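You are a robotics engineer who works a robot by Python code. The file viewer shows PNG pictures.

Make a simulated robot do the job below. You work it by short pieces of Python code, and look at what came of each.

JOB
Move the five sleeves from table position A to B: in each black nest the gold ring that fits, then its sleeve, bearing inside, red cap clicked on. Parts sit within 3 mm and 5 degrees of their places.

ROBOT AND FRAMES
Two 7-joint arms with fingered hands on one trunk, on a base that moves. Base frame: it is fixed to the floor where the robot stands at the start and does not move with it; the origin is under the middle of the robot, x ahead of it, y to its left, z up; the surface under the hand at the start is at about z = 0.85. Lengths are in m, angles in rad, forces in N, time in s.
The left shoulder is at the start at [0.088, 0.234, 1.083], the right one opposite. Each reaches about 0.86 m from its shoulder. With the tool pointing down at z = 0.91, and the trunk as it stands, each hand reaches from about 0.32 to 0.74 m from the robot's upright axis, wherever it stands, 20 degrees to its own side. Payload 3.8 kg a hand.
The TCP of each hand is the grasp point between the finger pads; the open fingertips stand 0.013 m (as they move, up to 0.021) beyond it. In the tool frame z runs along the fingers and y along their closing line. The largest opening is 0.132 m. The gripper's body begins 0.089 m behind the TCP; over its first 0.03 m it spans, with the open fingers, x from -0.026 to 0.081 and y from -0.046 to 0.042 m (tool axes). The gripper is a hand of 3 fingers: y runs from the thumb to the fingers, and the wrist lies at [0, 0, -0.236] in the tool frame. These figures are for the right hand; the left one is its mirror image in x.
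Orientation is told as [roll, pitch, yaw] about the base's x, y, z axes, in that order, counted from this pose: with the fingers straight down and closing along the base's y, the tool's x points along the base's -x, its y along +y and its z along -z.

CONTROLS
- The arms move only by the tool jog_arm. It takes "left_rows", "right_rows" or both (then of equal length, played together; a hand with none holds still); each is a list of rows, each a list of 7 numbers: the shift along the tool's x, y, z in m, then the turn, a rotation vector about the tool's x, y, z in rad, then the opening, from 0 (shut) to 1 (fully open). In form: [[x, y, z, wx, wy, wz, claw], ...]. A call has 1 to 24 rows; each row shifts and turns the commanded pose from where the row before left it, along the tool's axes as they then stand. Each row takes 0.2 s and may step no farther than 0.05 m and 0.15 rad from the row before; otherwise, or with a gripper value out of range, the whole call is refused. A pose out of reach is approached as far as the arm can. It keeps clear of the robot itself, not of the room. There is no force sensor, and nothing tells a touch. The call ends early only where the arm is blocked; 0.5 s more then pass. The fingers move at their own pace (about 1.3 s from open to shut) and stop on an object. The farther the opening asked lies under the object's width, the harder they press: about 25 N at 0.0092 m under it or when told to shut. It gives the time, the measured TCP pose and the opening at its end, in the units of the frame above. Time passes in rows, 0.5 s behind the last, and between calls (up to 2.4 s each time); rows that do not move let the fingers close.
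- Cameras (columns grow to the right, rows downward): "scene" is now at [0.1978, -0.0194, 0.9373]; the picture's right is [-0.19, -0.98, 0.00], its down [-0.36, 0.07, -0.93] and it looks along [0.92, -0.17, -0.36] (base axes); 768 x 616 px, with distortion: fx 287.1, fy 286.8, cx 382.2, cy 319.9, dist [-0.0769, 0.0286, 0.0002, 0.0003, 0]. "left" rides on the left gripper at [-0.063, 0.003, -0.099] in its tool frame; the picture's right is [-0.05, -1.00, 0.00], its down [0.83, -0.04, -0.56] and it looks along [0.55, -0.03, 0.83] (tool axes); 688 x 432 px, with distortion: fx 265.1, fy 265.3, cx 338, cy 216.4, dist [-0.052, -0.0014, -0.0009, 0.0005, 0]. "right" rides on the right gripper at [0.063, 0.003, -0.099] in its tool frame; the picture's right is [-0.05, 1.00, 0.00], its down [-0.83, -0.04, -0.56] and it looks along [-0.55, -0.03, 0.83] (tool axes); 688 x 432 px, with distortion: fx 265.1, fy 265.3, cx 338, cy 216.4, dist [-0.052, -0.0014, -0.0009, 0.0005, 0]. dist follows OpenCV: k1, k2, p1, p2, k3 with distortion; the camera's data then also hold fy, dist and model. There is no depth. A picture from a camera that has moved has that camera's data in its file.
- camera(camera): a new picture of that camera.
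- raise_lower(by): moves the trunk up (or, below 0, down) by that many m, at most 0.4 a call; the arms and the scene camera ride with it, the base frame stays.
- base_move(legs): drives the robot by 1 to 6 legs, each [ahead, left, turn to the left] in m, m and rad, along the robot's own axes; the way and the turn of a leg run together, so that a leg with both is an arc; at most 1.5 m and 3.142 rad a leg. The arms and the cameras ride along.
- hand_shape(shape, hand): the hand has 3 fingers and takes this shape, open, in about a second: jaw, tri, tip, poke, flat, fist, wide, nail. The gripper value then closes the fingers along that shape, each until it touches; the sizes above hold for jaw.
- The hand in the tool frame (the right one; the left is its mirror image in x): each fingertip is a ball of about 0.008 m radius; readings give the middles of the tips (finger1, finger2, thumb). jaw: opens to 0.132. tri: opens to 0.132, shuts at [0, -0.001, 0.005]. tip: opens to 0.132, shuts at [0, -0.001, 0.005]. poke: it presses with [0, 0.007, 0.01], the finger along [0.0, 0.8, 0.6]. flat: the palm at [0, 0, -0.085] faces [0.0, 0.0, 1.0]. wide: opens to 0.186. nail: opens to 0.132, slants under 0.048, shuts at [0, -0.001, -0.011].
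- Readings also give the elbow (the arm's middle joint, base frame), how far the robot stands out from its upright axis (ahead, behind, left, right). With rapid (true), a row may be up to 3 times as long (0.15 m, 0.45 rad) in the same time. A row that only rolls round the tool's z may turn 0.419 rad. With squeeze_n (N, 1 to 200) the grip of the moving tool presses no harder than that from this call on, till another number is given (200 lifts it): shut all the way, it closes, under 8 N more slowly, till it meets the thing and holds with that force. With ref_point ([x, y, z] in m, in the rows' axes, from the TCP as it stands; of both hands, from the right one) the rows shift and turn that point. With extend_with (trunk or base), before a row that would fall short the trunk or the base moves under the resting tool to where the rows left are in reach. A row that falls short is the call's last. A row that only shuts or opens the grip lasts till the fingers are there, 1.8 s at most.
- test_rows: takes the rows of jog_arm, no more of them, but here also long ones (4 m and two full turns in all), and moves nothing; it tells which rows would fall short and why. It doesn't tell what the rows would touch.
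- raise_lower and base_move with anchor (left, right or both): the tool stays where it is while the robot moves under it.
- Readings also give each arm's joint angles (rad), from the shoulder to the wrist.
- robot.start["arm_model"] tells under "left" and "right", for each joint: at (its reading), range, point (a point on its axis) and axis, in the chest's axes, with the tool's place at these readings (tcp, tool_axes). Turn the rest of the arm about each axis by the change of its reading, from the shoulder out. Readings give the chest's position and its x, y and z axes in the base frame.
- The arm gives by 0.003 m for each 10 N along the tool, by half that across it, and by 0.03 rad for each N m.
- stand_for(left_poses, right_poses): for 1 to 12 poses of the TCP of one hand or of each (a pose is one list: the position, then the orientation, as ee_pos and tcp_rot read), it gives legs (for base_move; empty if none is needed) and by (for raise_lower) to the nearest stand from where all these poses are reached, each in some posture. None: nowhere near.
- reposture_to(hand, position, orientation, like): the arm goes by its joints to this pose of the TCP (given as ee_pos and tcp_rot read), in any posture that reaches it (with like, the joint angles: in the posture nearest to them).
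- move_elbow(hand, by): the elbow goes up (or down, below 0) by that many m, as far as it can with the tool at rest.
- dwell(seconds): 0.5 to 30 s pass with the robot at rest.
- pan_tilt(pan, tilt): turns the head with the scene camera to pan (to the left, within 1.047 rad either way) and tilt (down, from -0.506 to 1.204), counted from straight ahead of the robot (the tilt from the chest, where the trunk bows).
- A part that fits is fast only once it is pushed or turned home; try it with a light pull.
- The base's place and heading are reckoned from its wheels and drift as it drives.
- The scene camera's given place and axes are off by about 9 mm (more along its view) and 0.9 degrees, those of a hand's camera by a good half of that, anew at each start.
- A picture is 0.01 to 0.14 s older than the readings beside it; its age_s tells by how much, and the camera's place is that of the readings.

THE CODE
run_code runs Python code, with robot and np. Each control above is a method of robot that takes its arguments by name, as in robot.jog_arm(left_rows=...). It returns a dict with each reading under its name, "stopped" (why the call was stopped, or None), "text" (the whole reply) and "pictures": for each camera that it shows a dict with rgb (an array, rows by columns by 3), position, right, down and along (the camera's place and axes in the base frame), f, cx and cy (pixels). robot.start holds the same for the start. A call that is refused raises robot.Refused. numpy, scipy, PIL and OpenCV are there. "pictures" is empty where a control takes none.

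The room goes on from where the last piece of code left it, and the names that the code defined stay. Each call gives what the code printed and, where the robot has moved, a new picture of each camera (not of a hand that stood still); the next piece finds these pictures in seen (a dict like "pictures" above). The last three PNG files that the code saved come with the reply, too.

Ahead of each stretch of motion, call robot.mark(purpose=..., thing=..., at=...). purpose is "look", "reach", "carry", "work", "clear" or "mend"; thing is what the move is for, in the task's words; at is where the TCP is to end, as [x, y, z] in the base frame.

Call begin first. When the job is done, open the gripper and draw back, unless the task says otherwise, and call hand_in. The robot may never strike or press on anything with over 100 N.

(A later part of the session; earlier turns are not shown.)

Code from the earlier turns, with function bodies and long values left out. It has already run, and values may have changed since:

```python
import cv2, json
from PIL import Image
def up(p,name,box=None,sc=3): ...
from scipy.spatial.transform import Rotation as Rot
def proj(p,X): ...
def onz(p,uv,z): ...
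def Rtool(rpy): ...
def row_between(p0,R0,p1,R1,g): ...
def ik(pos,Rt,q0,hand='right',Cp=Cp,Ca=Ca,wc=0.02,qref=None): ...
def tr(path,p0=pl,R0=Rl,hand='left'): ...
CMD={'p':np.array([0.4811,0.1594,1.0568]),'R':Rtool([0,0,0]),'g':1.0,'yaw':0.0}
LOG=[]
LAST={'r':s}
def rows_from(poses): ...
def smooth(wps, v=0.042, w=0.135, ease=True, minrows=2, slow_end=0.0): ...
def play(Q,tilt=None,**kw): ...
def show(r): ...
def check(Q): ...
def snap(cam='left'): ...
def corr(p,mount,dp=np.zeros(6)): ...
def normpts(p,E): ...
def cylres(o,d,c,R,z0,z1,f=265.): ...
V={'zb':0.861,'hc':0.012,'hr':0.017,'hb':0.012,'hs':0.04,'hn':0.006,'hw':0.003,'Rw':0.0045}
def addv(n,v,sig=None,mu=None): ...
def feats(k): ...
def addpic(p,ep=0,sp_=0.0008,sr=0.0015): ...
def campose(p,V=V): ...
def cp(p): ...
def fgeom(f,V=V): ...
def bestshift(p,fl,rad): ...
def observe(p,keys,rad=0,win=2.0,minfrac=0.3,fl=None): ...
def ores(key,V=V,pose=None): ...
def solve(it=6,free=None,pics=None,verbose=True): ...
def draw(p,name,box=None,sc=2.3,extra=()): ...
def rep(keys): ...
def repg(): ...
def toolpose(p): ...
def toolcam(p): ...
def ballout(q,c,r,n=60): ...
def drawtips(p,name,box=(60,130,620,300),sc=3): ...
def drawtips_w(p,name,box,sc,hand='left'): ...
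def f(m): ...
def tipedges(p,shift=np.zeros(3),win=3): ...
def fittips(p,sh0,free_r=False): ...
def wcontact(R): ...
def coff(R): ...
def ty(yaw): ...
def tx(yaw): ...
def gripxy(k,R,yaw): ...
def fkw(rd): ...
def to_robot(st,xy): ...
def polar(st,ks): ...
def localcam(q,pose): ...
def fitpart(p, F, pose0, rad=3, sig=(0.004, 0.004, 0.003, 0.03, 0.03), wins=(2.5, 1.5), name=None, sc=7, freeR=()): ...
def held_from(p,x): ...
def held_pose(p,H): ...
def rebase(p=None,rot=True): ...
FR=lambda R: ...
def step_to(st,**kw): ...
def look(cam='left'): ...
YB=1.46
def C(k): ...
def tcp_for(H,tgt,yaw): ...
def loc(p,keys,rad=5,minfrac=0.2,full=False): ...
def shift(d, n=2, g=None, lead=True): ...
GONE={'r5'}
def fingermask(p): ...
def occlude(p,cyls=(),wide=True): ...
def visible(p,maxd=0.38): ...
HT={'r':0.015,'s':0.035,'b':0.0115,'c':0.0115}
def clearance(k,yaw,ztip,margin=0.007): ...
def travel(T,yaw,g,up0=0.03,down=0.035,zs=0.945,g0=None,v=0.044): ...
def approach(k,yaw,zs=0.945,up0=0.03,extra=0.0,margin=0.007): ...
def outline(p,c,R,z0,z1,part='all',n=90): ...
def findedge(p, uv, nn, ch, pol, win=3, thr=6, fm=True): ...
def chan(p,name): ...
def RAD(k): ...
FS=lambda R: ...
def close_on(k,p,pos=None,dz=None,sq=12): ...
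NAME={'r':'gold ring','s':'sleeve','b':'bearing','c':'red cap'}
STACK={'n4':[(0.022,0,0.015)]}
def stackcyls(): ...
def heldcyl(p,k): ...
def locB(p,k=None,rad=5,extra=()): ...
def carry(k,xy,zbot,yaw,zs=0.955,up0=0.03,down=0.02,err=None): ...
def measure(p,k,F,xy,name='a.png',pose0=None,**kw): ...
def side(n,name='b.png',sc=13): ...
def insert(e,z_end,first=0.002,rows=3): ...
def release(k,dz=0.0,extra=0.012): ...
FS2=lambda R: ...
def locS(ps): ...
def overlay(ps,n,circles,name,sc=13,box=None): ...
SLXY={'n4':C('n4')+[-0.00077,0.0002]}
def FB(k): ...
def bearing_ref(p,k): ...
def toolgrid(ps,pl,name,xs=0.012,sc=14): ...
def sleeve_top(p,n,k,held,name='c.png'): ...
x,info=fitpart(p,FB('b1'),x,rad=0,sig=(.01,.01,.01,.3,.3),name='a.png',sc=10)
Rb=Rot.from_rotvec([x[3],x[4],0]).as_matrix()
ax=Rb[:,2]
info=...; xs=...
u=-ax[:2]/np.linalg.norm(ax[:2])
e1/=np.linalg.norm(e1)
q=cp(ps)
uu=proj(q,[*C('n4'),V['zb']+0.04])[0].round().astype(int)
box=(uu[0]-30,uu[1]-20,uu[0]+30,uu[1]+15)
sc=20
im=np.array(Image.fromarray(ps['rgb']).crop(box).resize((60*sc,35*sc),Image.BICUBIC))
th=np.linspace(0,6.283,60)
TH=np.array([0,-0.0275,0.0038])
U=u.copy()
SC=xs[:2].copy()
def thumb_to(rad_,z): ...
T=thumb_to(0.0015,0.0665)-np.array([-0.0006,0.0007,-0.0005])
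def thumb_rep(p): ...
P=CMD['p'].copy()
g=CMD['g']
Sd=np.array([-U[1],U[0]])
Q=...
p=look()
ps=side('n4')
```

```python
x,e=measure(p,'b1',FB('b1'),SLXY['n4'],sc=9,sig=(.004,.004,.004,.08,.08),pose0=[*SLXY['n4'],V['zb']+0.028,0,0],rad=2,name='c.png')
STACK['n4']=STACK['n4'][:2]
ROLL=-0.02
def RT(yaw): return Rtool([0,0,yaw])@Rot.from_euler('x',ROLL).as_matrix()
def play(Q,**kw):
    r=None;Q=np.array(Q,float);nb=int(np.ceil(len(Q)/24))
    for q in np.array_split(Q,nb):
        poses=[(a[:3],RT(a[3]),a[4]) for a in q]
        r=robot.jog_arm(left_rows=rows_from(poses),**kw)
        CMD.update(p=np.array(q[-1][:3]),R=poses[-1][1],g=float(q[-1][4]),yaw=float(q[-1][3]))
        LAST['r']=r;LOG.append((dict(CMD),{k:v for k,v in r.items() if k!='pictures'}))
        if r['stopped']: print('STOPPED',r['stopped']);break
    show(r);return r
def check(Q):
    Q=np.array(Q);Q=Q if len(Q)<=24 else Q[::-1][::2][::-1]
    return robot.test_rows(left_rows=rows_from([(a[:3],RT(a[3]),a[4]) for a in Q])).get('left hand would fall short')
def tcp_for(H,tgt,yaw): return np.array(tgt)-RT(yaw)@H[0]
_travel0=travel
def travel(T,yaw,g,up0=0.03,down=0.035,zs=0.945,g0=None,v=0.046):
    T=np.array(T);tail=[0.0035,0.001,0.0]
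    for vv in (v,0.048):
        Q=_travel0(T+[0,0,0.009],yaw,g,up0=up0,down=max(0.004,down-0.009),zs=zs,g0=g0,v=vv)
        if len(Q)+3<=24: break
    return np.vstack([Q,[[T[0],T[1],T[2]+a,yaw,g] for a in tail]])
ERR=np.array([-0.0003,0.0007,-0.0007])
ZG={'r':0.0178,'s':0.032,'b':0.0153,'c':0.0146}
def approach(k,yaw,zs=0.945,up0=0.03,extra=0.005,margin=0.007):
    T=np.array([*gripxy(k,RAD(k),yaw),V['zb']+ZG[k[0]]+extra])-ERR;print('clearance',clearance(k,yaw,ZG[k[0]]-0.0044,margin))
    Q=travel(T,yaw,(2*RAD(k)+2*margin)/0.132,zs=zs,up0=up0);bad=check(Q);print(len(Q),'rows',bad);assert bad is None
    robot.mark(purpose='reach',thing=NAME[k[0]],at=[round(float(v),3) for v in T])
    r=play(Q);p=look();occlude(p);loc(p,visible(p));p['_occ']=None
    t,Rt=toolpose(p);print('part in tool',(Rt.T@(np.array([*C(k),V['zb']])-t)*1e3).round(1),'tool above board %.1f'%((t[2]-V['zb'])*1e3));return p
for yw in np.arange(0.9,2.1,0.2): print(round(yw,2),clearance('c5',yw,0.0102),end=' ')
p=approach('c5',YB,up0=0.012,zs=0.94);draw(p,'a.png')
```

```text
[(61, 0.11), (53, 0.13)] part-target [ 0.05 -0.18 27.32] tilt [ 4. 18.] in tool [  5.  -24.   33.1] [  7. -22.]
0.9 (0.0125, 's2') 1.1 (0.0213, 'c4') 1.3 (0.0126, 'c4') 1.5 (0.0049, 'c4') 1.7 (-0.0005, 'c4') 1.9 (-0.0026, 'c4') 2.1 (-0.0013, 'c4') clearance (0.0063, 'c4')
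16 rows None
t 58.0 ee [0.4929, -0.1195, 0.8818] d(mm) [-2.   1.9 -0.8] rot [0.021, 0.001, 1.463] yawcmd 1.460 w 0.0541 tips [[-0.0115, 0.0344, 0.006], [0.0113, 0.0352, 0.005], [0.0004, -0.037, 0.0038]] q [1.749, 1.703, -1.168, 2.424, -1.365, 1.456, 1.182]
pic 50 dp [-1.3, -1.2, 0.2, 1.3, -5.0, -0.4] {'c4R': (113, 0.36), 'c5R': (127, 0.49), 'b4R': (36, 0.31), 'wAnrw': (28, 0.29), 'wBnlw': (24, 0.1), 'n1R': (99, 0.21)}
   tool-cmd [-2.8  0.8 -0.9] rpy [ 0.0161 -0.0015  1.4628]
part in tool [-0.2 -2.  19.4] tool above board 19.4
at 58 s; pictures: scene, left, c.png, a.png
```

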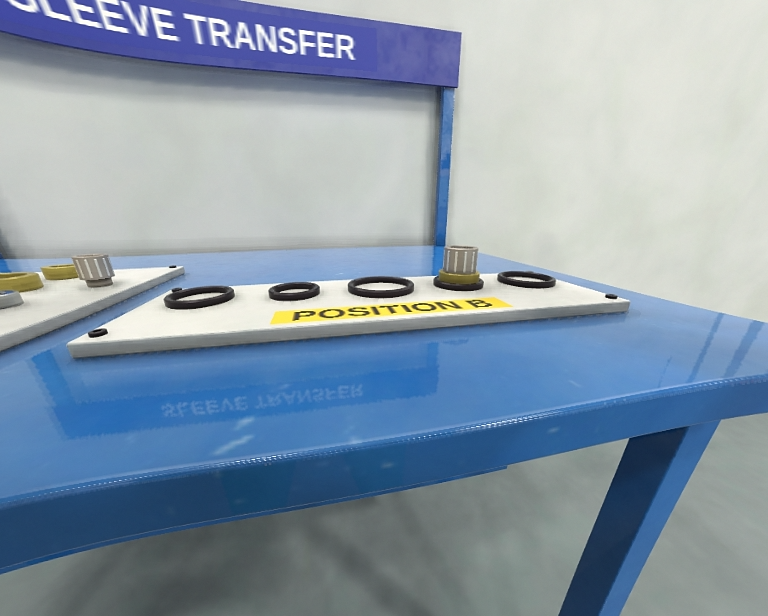

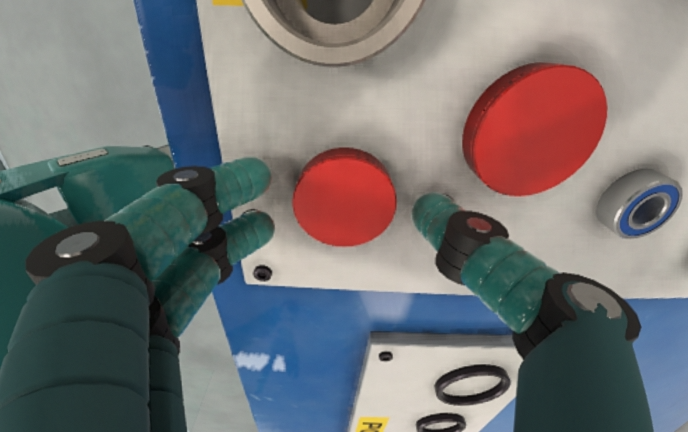

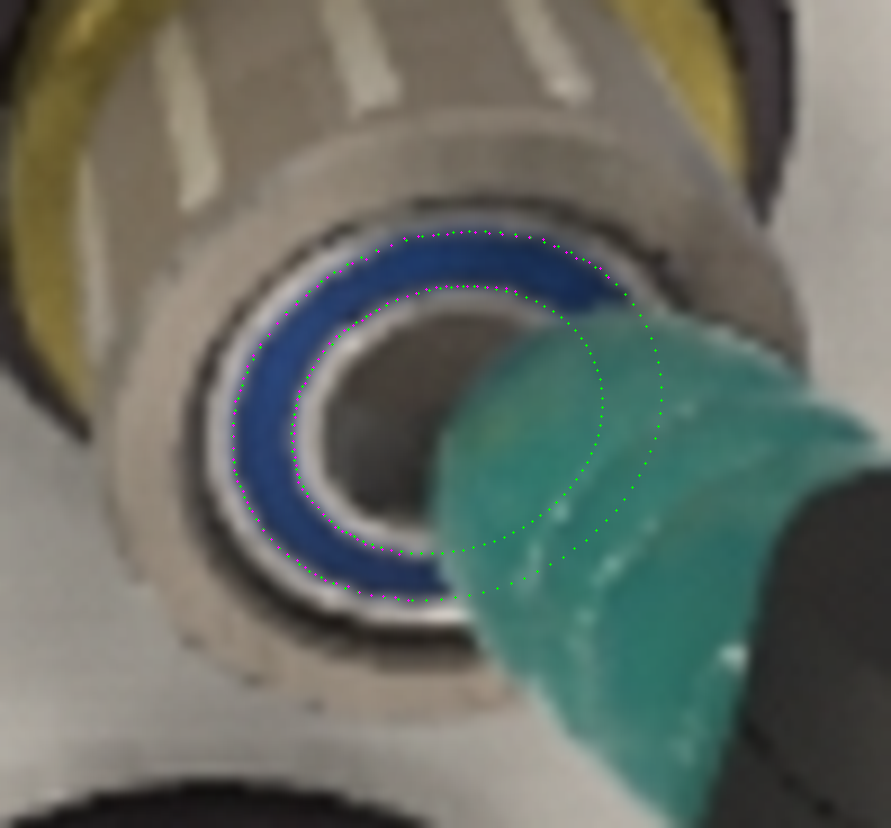

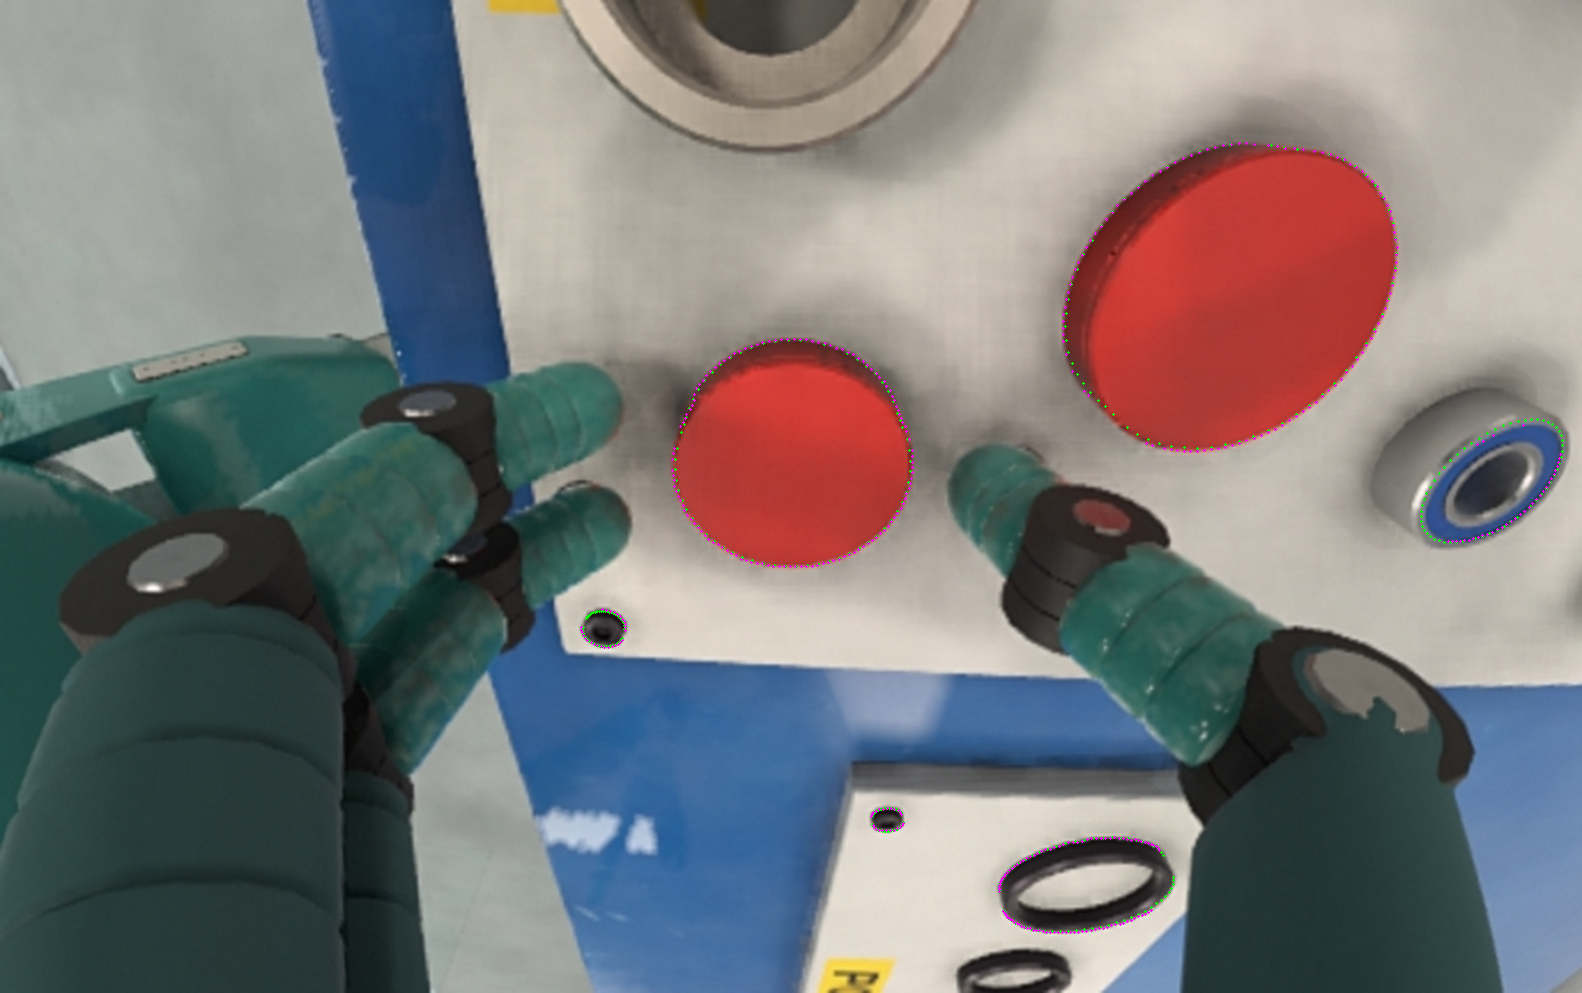

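```python
solve(3,verbose=False);repg();rep(['c5','c4','b4','s2'])
CR={}
FC=lambda k:[(CR[k],0,0.0116,'red',1,'all'),(CR[k]-0.0002,0.0116,0.0116,'R',1,'near')]
def cap_ref(p,k):
    CR[k]=RAD(k);x,info=fitpart(p,FC(k),[*C(k),V['zb'],0,0],sig=(.004,.004,.00005,.0005,.0005),freeR=(0,1),rad=2);CR[k]=x[5];print('cap',(x*1e3).round(2),info);return x
def close_on(k,p,pos=None,dz=None,sq=12):
    t,Rt=toolpose(p);pos=np.array([*C(k),V['zb']]) if pos is None else pos;R=RAD(k)
    want=np.array([*(pos[:2]-ty(CMD['yaw'])*(coff(R)-0.0005)),V['zb']+ZG[k[0]]]);d=want-t
    if dz is not None: d[2]=dz
    print('correction',(d*1e3).round(1))
    n=1 if abs(d[2])<0.003 else 2
    Q=shift(d,n);Q[:,4]=np.linspace(CMD['g'],(2*R+0.009)/0.132,n+1)[1:]
    Q=np.vstack([Q,[*Q[-1][:4],0.0]]);r=play(Q,squeeze_n=sq);print('expected width %.4f'%(wcontact(R)-0.004))
    GONE.add(k);p=look();occlude(p,[(pos[:2],R+0.002,V['zb'],V['zb']+HT[k[0]])]);loc(p,visible(p));p['_occ']=None
    print('tool above board %.1f'%((toolpose(p)[0][2]-V['zb'])*1e3));return p
x=cap_ref(p,'c5');xy=x[:2].copy()
p=close_on('c5',p,pos=xy,sq=12)
x,e=measure(p,'c5',FC('c5'),xy,pose0=[*xy,V['zb'],0,0]);HELD=held_from(p,x)
```

```text
zb=862.3(0.6) hc=11.2(0.1) hr=15.2(0.0) hb=11.4(0.1) hs=35.0(0.1) hn=6.1(0.0) hw=2.3(0.0) Rw=4.7(0.0)
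left [np.float64(-2.0), np.float64(-2.6), np.float64(17.5), np.float64(5.9), np.float64(10.3), np.float64(-1.8)] [np.float64(0.4), np.float64(0.5), np.float64(0.5), np.float64(0.5), np.float64(0.6), np.float64(0.6)]
right [np.float64(3.3), np.float64(0.4), np.float64(8.7), np.float64(-5.1), np.float64(8.1), np.float64(1.7)] [np.float64(0.8), np.float64(0.9), np.float64(0.9), np.float64(1.5), np.float64(1.4), np.float64(1.3)]
scene [np.float64(4.3), np.float64(3.9), np.float64(-5.8), np.float64(12.3), np.float64(-8.6), np.float64(-1.6)] [np.float64(0.6), np.float64(0.7), np.float64(0.6), np.float64(0.7), np.float64(1.0), np.float64(0.6)]
c5 x=494.2(0.5) y=-120.6(0.5) R=20.7(0.0)
c4 x=564.2(0.4) y=-95.0(0.5) R=23.1(0.0)
b4 x=627.1(0.4) y=-127.7(0.4) R=13.5(0.1) Ri=8.0(0.1)
s2 x=494.1(0.5) y=-48.5(0.5) R=15.7(0.1)
cap [ 494.16 -120.39  862.31    0.06    0.03   20.63   20.37] [(108, 0.19), (32, 0.27)]
correction [ 2.4  0.  -4.8]
t 59.8 ee [0.4951, -0.1197, 0.8767] d(mm) [-2.3  1.7 -1.2] rot [0.019, 0.001, 1.463] yawcmd 1.460 w 0.0358 tips [[-0.0123, 0.0248, 0.0051], [0.0122, 0.0258, 0.0043], [-0.0002, -0.0268, 0.0035]] q [1.738, 1.698, -1.175, 2.416, -1.381, 1.449, 1.176]
expected width 0.0350
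pic 51 dp [-1.2, 0.4, 0.7, -1.8, 0.7, 0.2] {'c4R': (130, 0.19), 'b4R': (89, 0.88), 'wBnlw': (24, 0.17), 'n1R': (82, 0.18)}
   tool-cmd [-1.5  1.8 -0.9] rpy [0.0186 0.0009 1.4628]
tool above board 14.7
[(76, 0.15), (31, 0.61)] part-target [ 1.53 -0.07 -0.28] tilt [-16.   2.] in tool [ 0.9 -0.2 14.9] [-15.  18.]
at 60 s; pictures: scene, left, a.png
```

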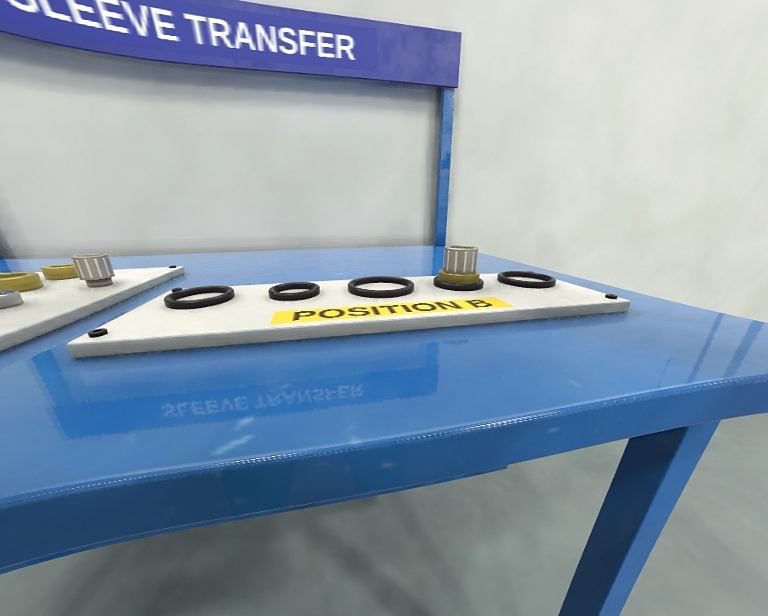

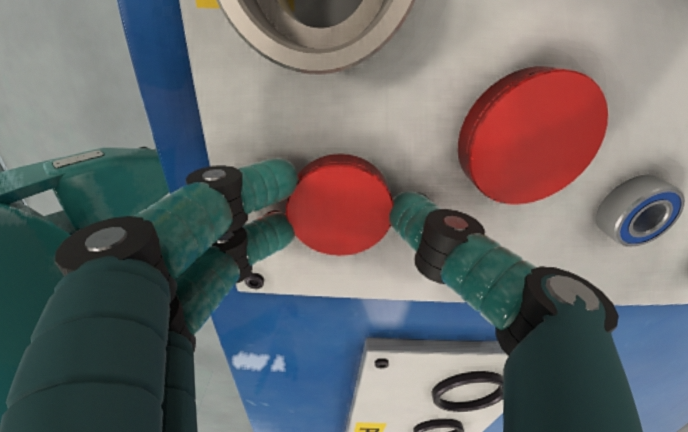

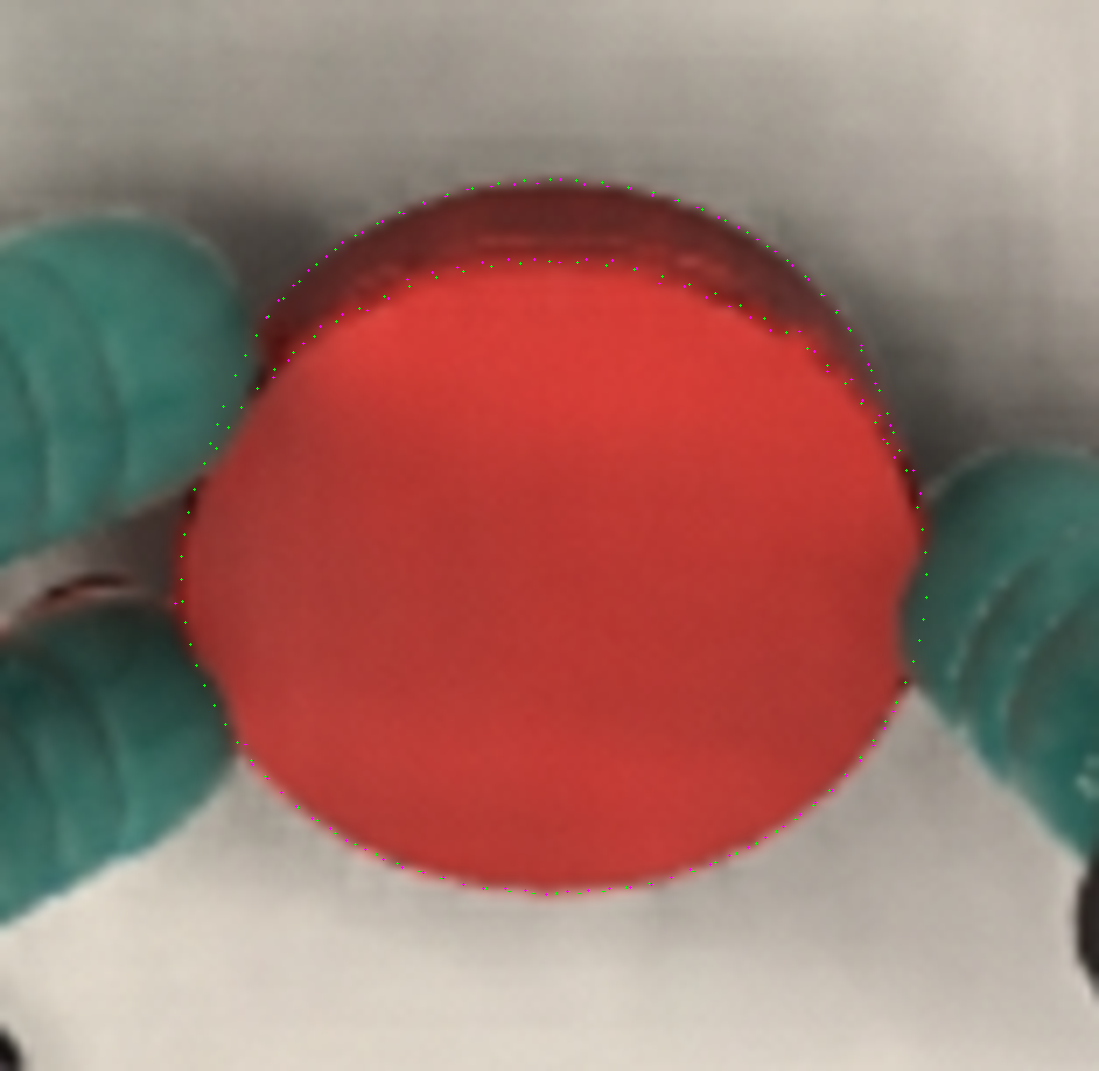

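```python
FC=lambda k:[(CR[k],0,0.0112,'red',1,'all'),(CR[k]-0.0002,0.0112,0.0112,'R',1,'near')]
x,e=measure(p,'c5',FC('c5'),xy,pose0=[*xy,V['zb'],0,0]);HELD=held_from(p,x)
robot.mark(purpose='carry',thing='red cap',at=[0.563,-0.563,0.925])
r=play(shift([0,0,0.014],3))
p=look();occlude(p,[heldcyl(p,'c5')]);loc(p,visible(p));p['_occ']=None
x,e=measure(p,'c5',FC('c5'),xy)
```

```text
[(75, 0.13), (30, 0.61)] part-target [1.53 0.15 0.36] tilt [-12.  -2.] in tool [ 0.7 -0.1 14.3] [-11.  22.]
t 60.9 ee [0.4958, -0.1205, 0.8909] d(mm) [-1.6  0.9 -1. ] rot [0.021, 0.003, 1.463] yawcmd 1.460 w 0.0354 tips [[-0.0123, 0.0248, 0.0051], [0.0122, 0.0258, 0.0043], [0.0003, -0.0261, 0.004]] q [1.763, 1.703, -1.148, 2.407, -1.339, 1.478, 1.169]
pic 52 dp [-0.1, 0.8, -0.6, -1.8, 1.5, -4.0] {'c4R': (96, 0.67), 'b4R': (67, 0.45), 's2R': (34, 0.39), 'wBnlw': (23, 0.35), 'n1R': (90, 0.2), 'n2R': (77, 0.31)}
   tool-cmd [-1.2  2.2 -0.3] rpy [0.0214 0.0011 1.4601]
[(77, 0.12), (28, 0.21)] part-target [ 1.24  0.81 15.4 ] tilt [22. -8.] in tool [ 0.5  0.4 13.8] [24. 27.]
at 61 s; pictures: scene, left, a.png
```

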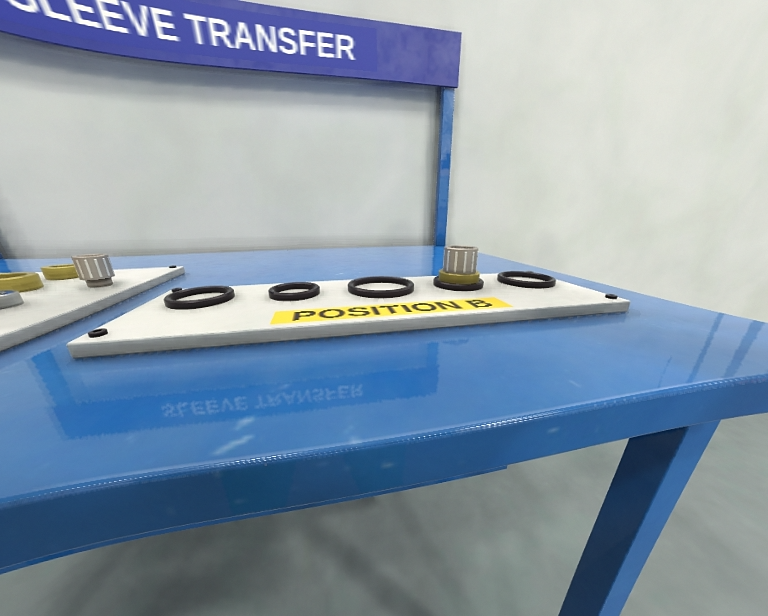

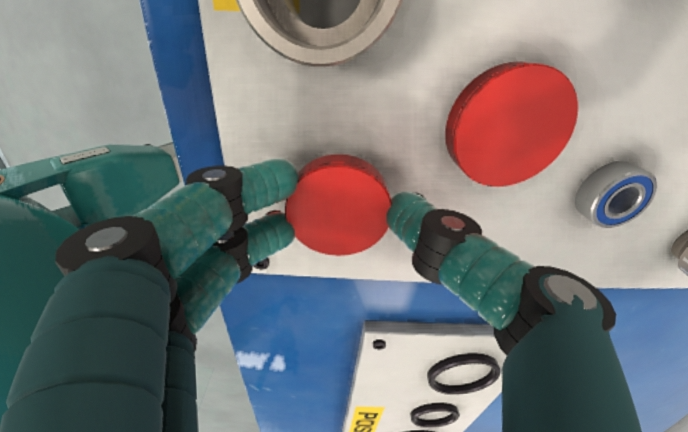

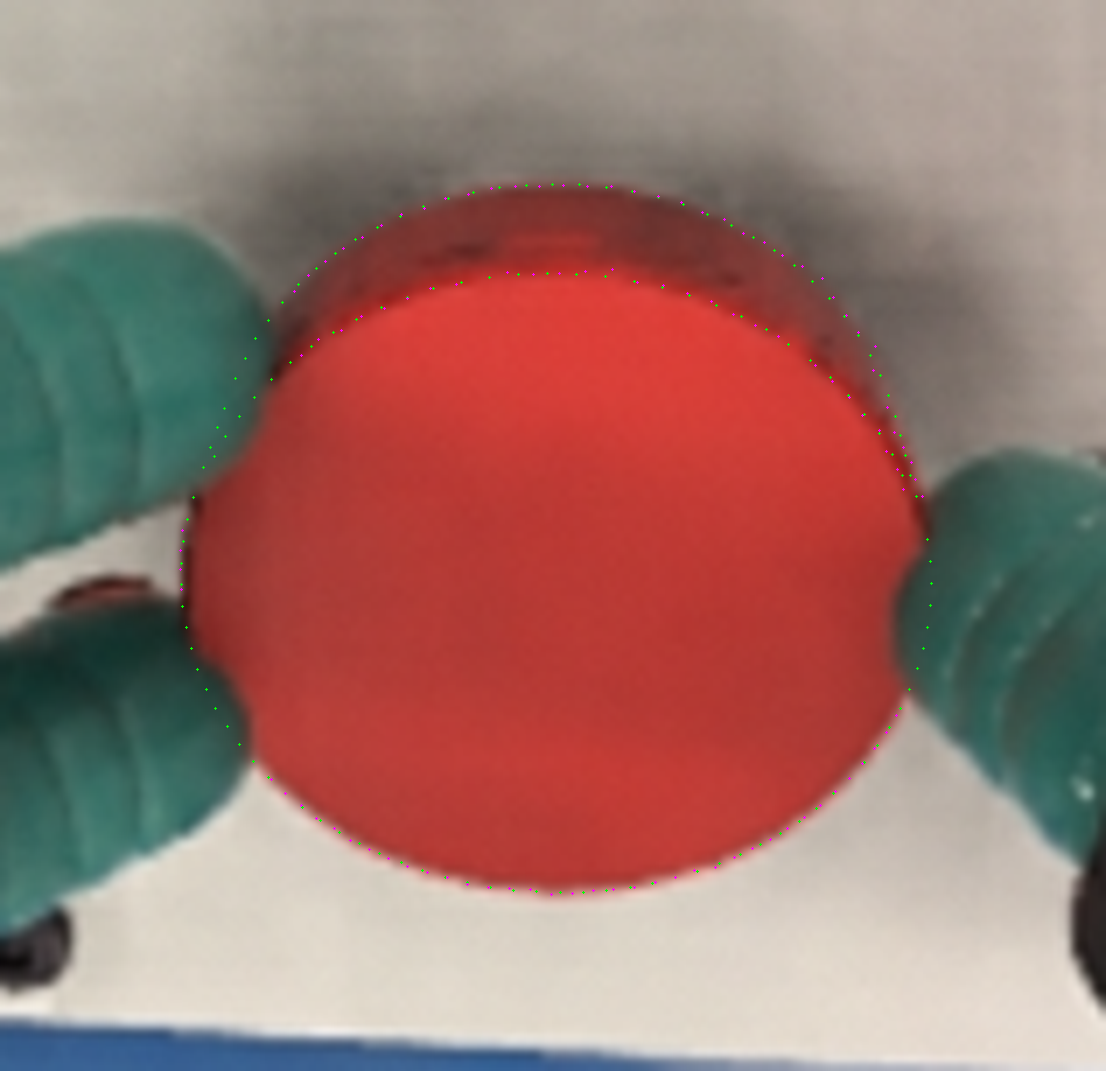

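```python
HELD=held_from(p,x);ERRB=np.array([-0.0003,0.0007,-0.0005])
p=carry('c5',SLXY['n4'],0.048,YB,zs=0.945,up0=0.02,down=0.018)
x,e=measure(p,'c5',FC('c5'),SLXY['n4']);ps=side('n4');draw(p,'c.png',(220,60,460,330),4)
```

```text
17 rows None
t 64.6 ee [0.5629, -0.5631, 0.9244] d(mm) [-1.   0.4 -0.3] rot [0.021, 0.001, 1.463] yawcmd 1.460 w 0.0347 tips [[-0.0123, 0.025, 0.0047], [0.0122, 0.0258, 0.0043], [-0.0004, -0.0248, 0.004]] q [2.264, 0.227, -1.33, 1.058, -1.375, 1.623, 1.358]
pic 53 dp [-0.7, -0.1, -0.4, 0.2, 0.7, -0.2] {'n3R': (43, 0.07), 'n4R': (64, 0.16), 'n5R': (87, 0.17), 'wBfrw': (21, 0.09)}
   tool-cmd [-0.9  0.9 -0.4] rpy [ 0.0196 -0.001   1.4624]
[(61, 0.22), (20, 0.23)] part-target [-0.37 -0.41 47.63] tilt [-13. -38.] in tool [ 1.1  0.1 14.3] [-10.  59.]
at 65 s; pictures: scene, left, a.png, b.png, c.png
```

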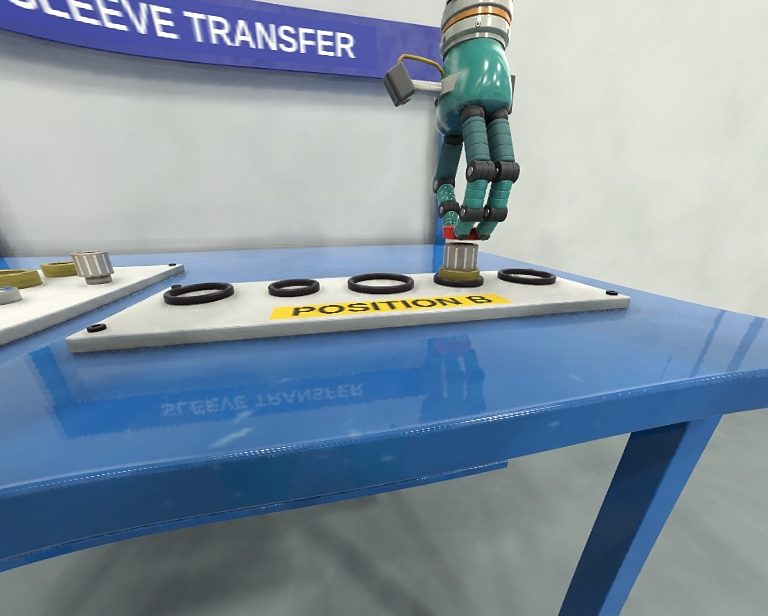

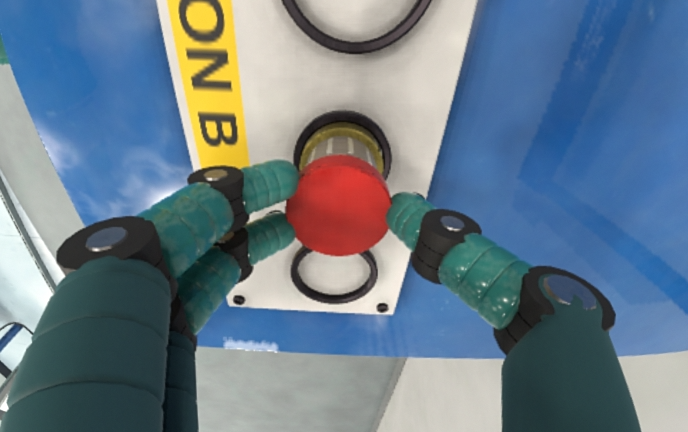

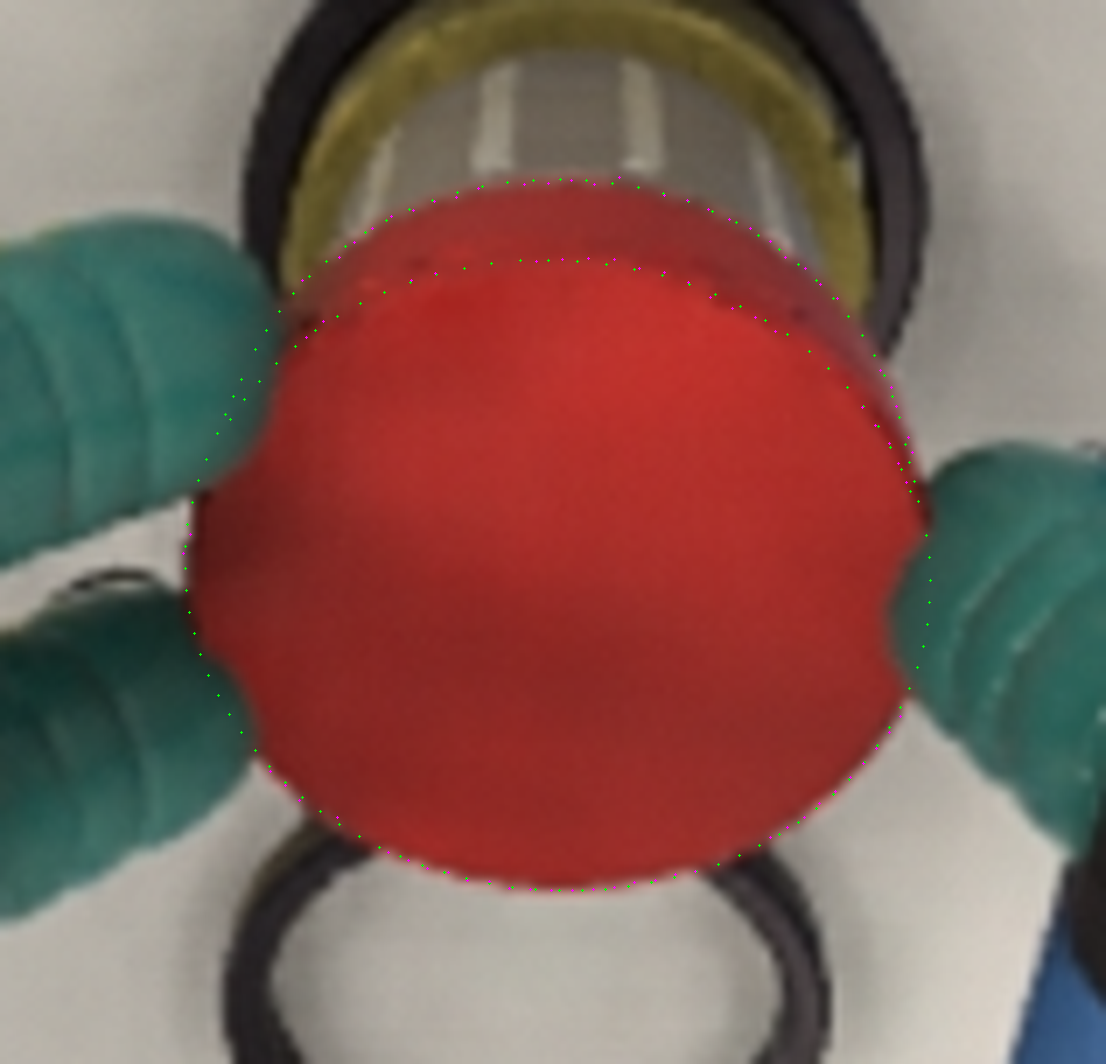

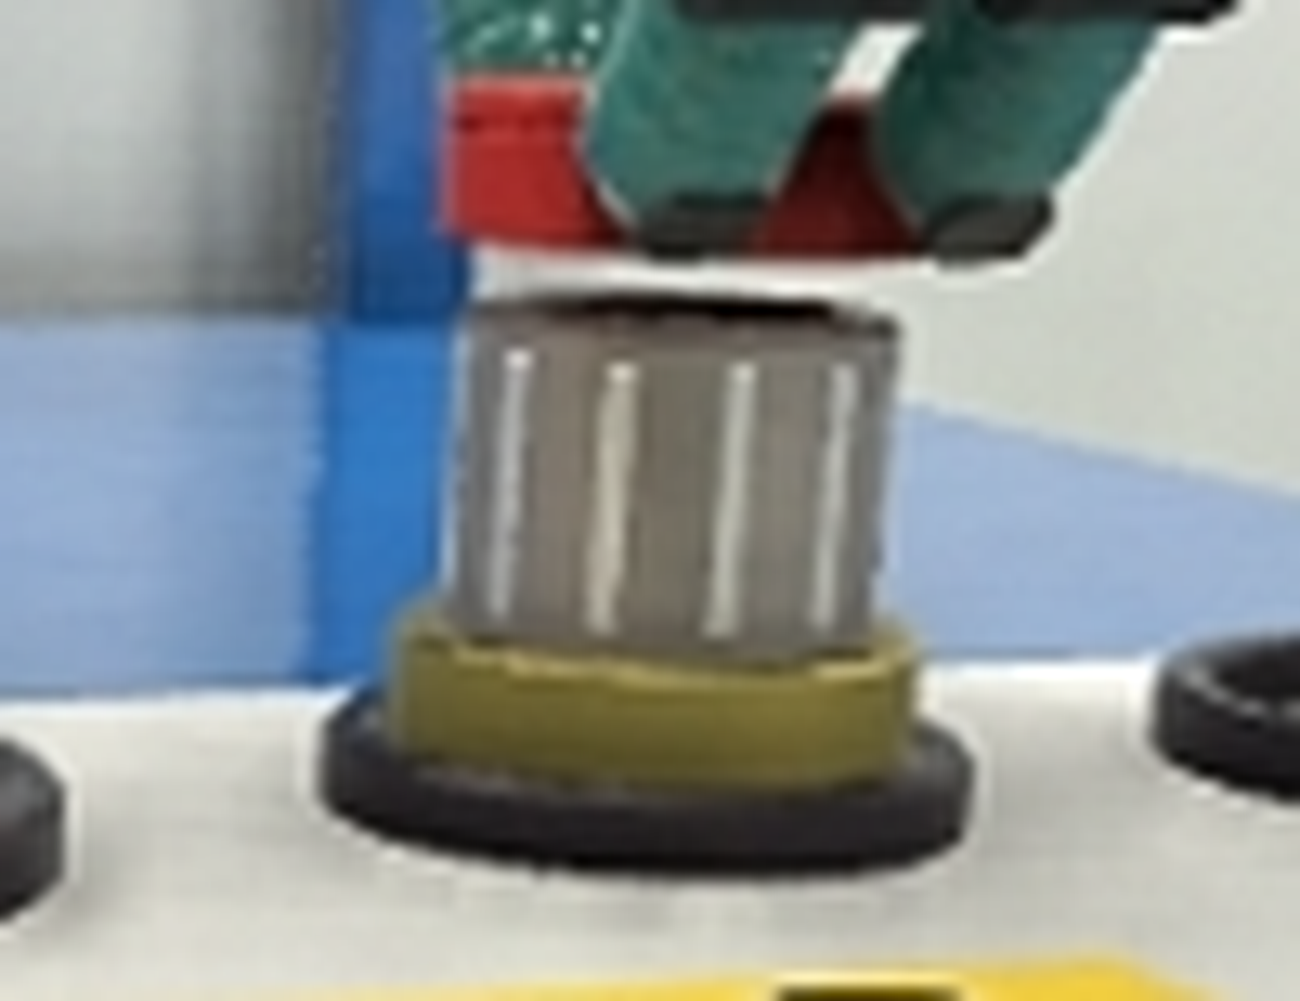

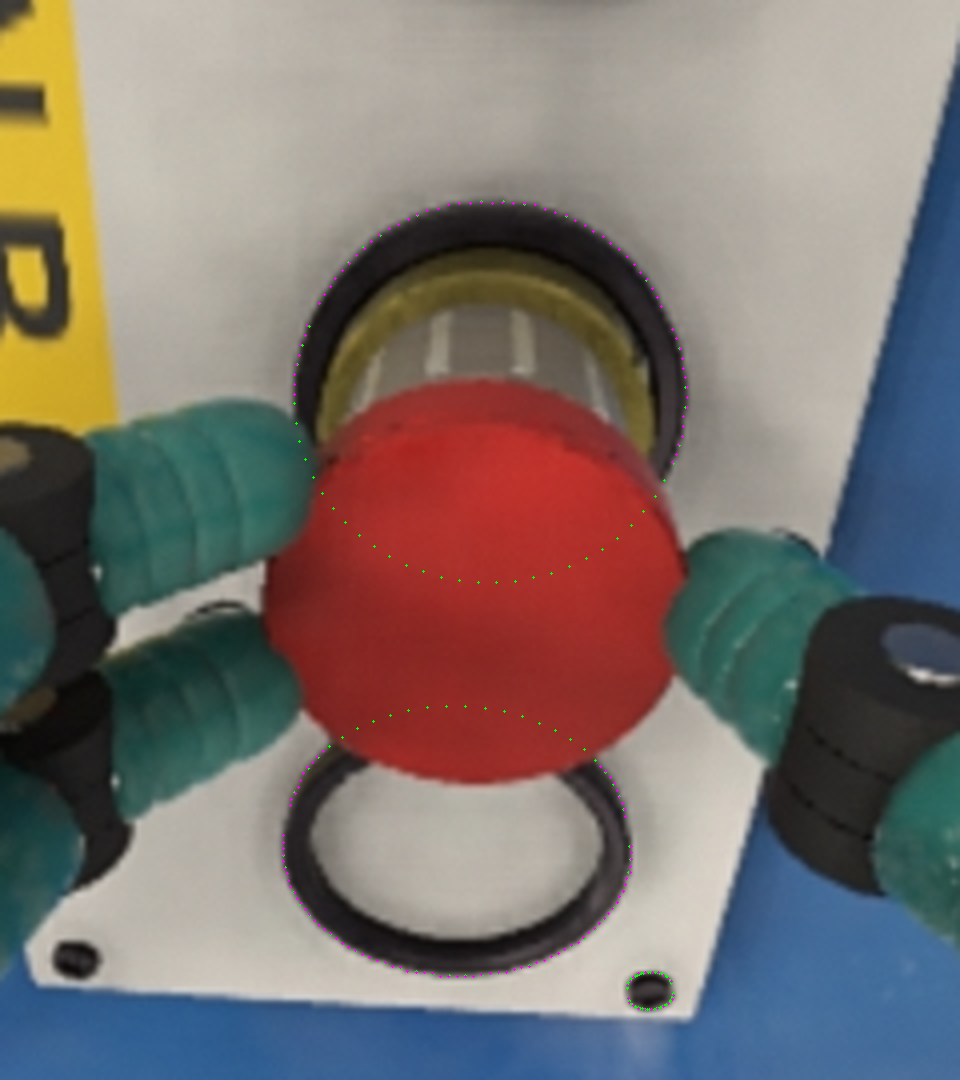

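```python
robot.mark(purpose='work',thing='red cap',at=[0.563,-0.563,0.909])
e2=e+[-0.00015,0.0001,0]
r=insert(e2,0.034,first=0.002,rows=4)
p=look();locB(p,'c5');x,e=measure(p,'c5',FC('c5'),SLXY['n4']);ps=side('n4')
```

```text
t 66.0 ee [0.5639, -0.5616, 0.9097] d(mm) [-0.5  1.6 -1.3] rot [0.021, 0.003, 1.463] yawcmd 1.460 w 0.0347 tips [[-0.0123, 0.025, 0.0047], [0.0122, 0.0258, 0.0043], [-0.0004, -0.0248, 0.004]] q [2.243, 0.23, -1.34, 1.073, -1.388, 1.602, 1.363]
pic 55 dp [-0.5, -0.6, -1.2, 0.5, -0.8, -0.7] {'n3R': (43, 0.11), 'n4R': (58, 0.13), 'n5R': (101, 0.15), 'wBnrw': (21, 0.09), 'wBfrw': (22, 0.08)}
   tool-cmd [-0.8  1.7  0.1] rpy [ 0.0191 -0.0005  1.4625]
[(48, 0.15), (25, 0.44)] part-target [ 0.13  0.71 34.87] tilt [ -6. -17.] in tool [ 1.1  0.2 13.9] [-5. 37.]
at 66 s; pictures: scene, left, a.png, b.png
```

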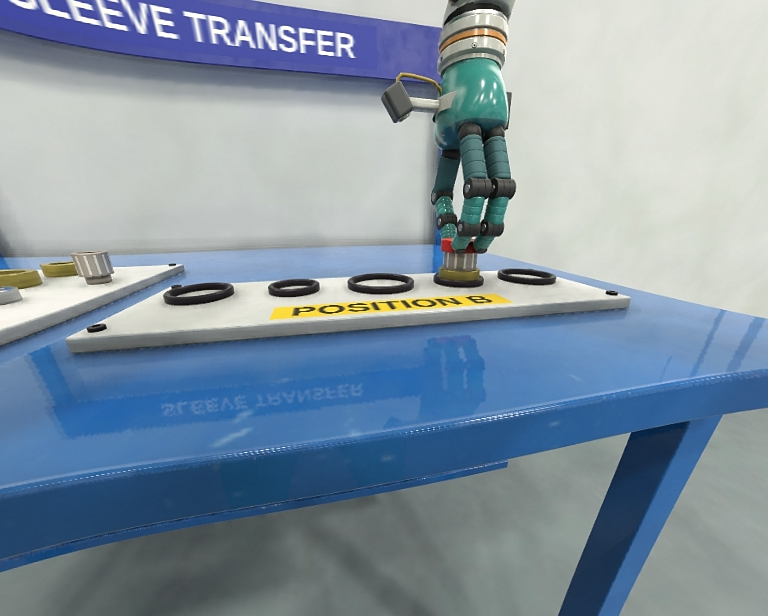

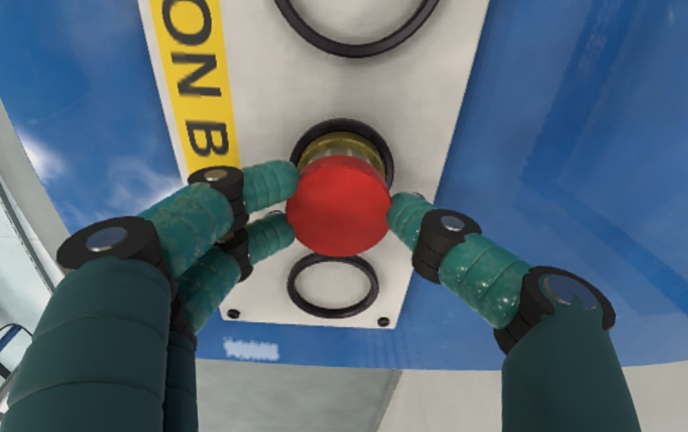

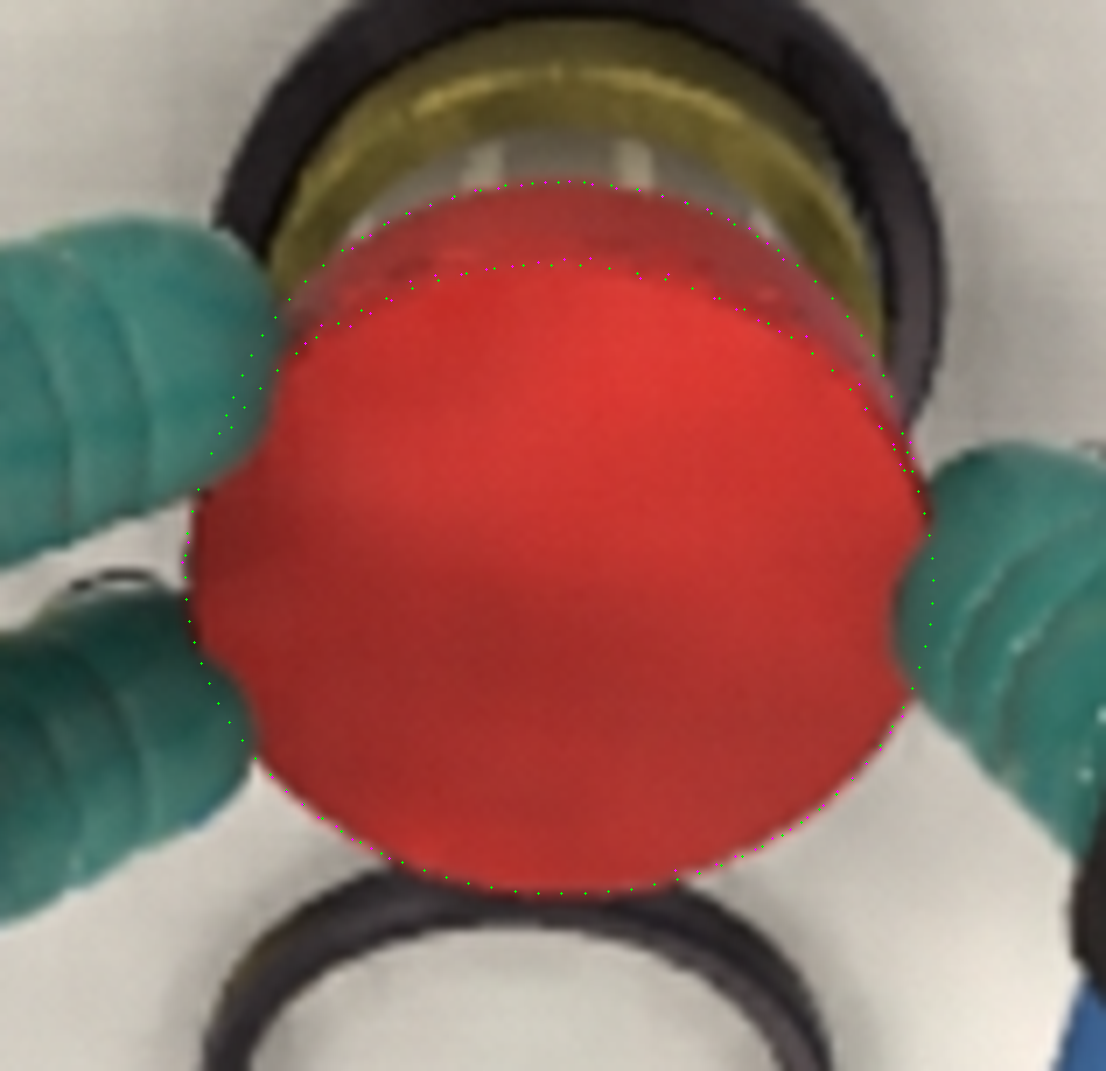

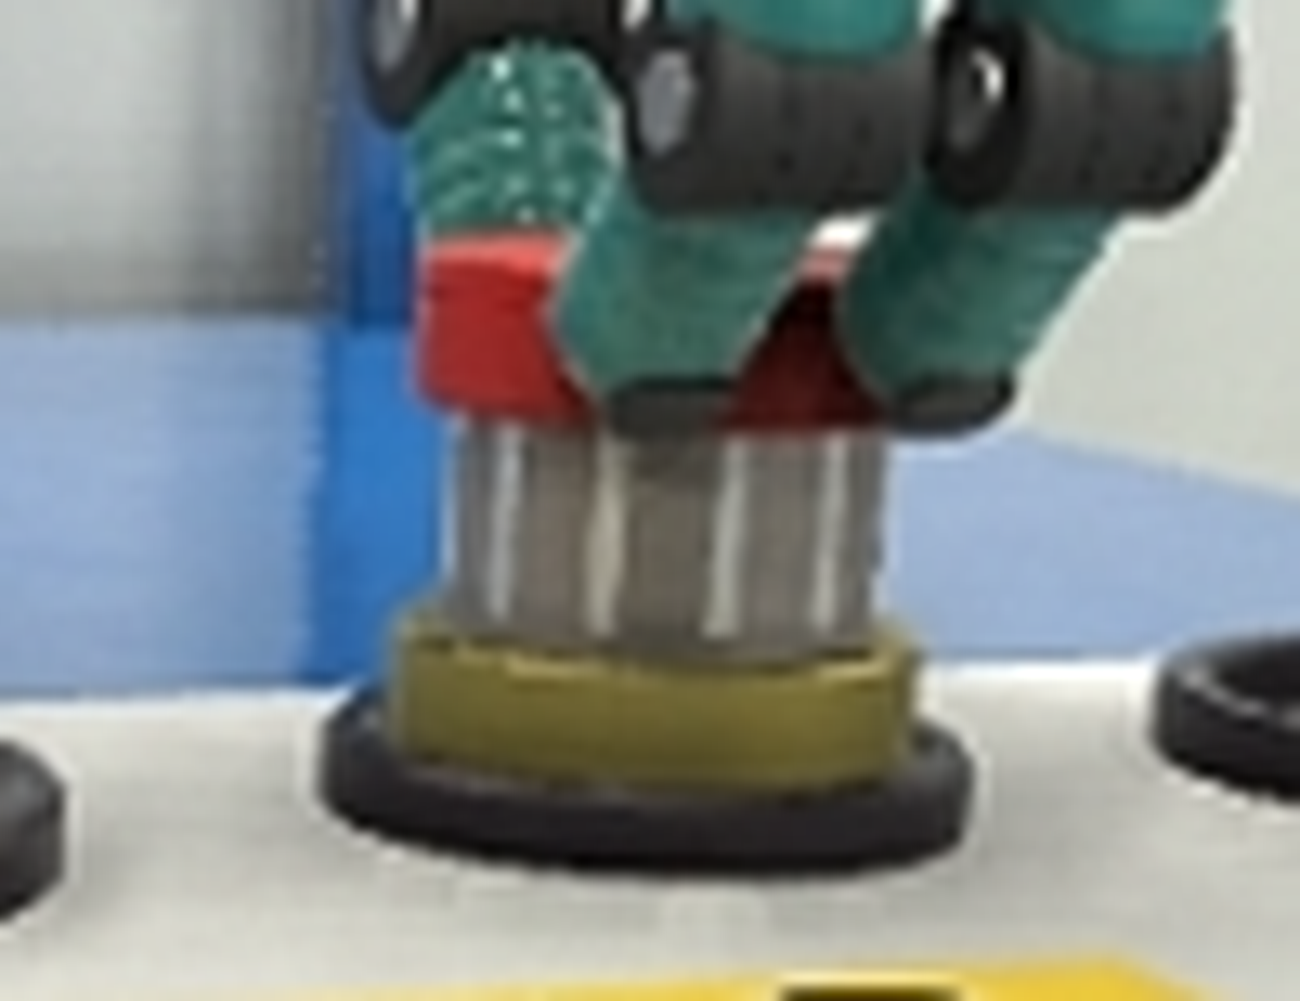

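```python
PZ0=CMD['p'].copy()
r=play(shift([0,-0.0005,-0.008],4),squeeze_n=22)
p=look();locB(p,'c5');x,e=measure(p,'c5',FC('c5'),SLXY['n4'],pose0=[*SLXY['n4'],V['zb']+0.033,0,0]);ps=side('n4')
```

```text
t 67.1 ee [0.5649, -0.5614, 0.908] d(mm) [0.5 2.3 5. ] rot [0.019, 0.003, 1.464] yawcmd 1.460 w 0.034 tips [[-0.0123, 0.025, 0.0047], [0.0122, 0.0258, 0.0043], [0.0001, -0.0243, 0.0025]] q [2.238, 0.225, -1.344, 1.068, -1.393, 1.599, 1.361]
pic 57 dp [1.0, -0.1, 0.6, -0.3, -0.4, 1.3] {'n3R': (41, 0.07), 'n4R': (57, 0.14), 'n5R': (103, 0.15), 'wBnrw': (22, 0.11), 'wBfrw': (22, 0.09)}
   tool-cmd [-0.4  1.6  5.2] rpy [0.0184 0.0001 1.4637]
[(45, 0.16), (26, 0.46)] part-target [ 0.08  0.02 33.52] tilt [-12. -17.] in tool [ 1.2  0.7 12.4] [-10.  36.]
at 67 s; pictures: scene, a.png, b.png
```

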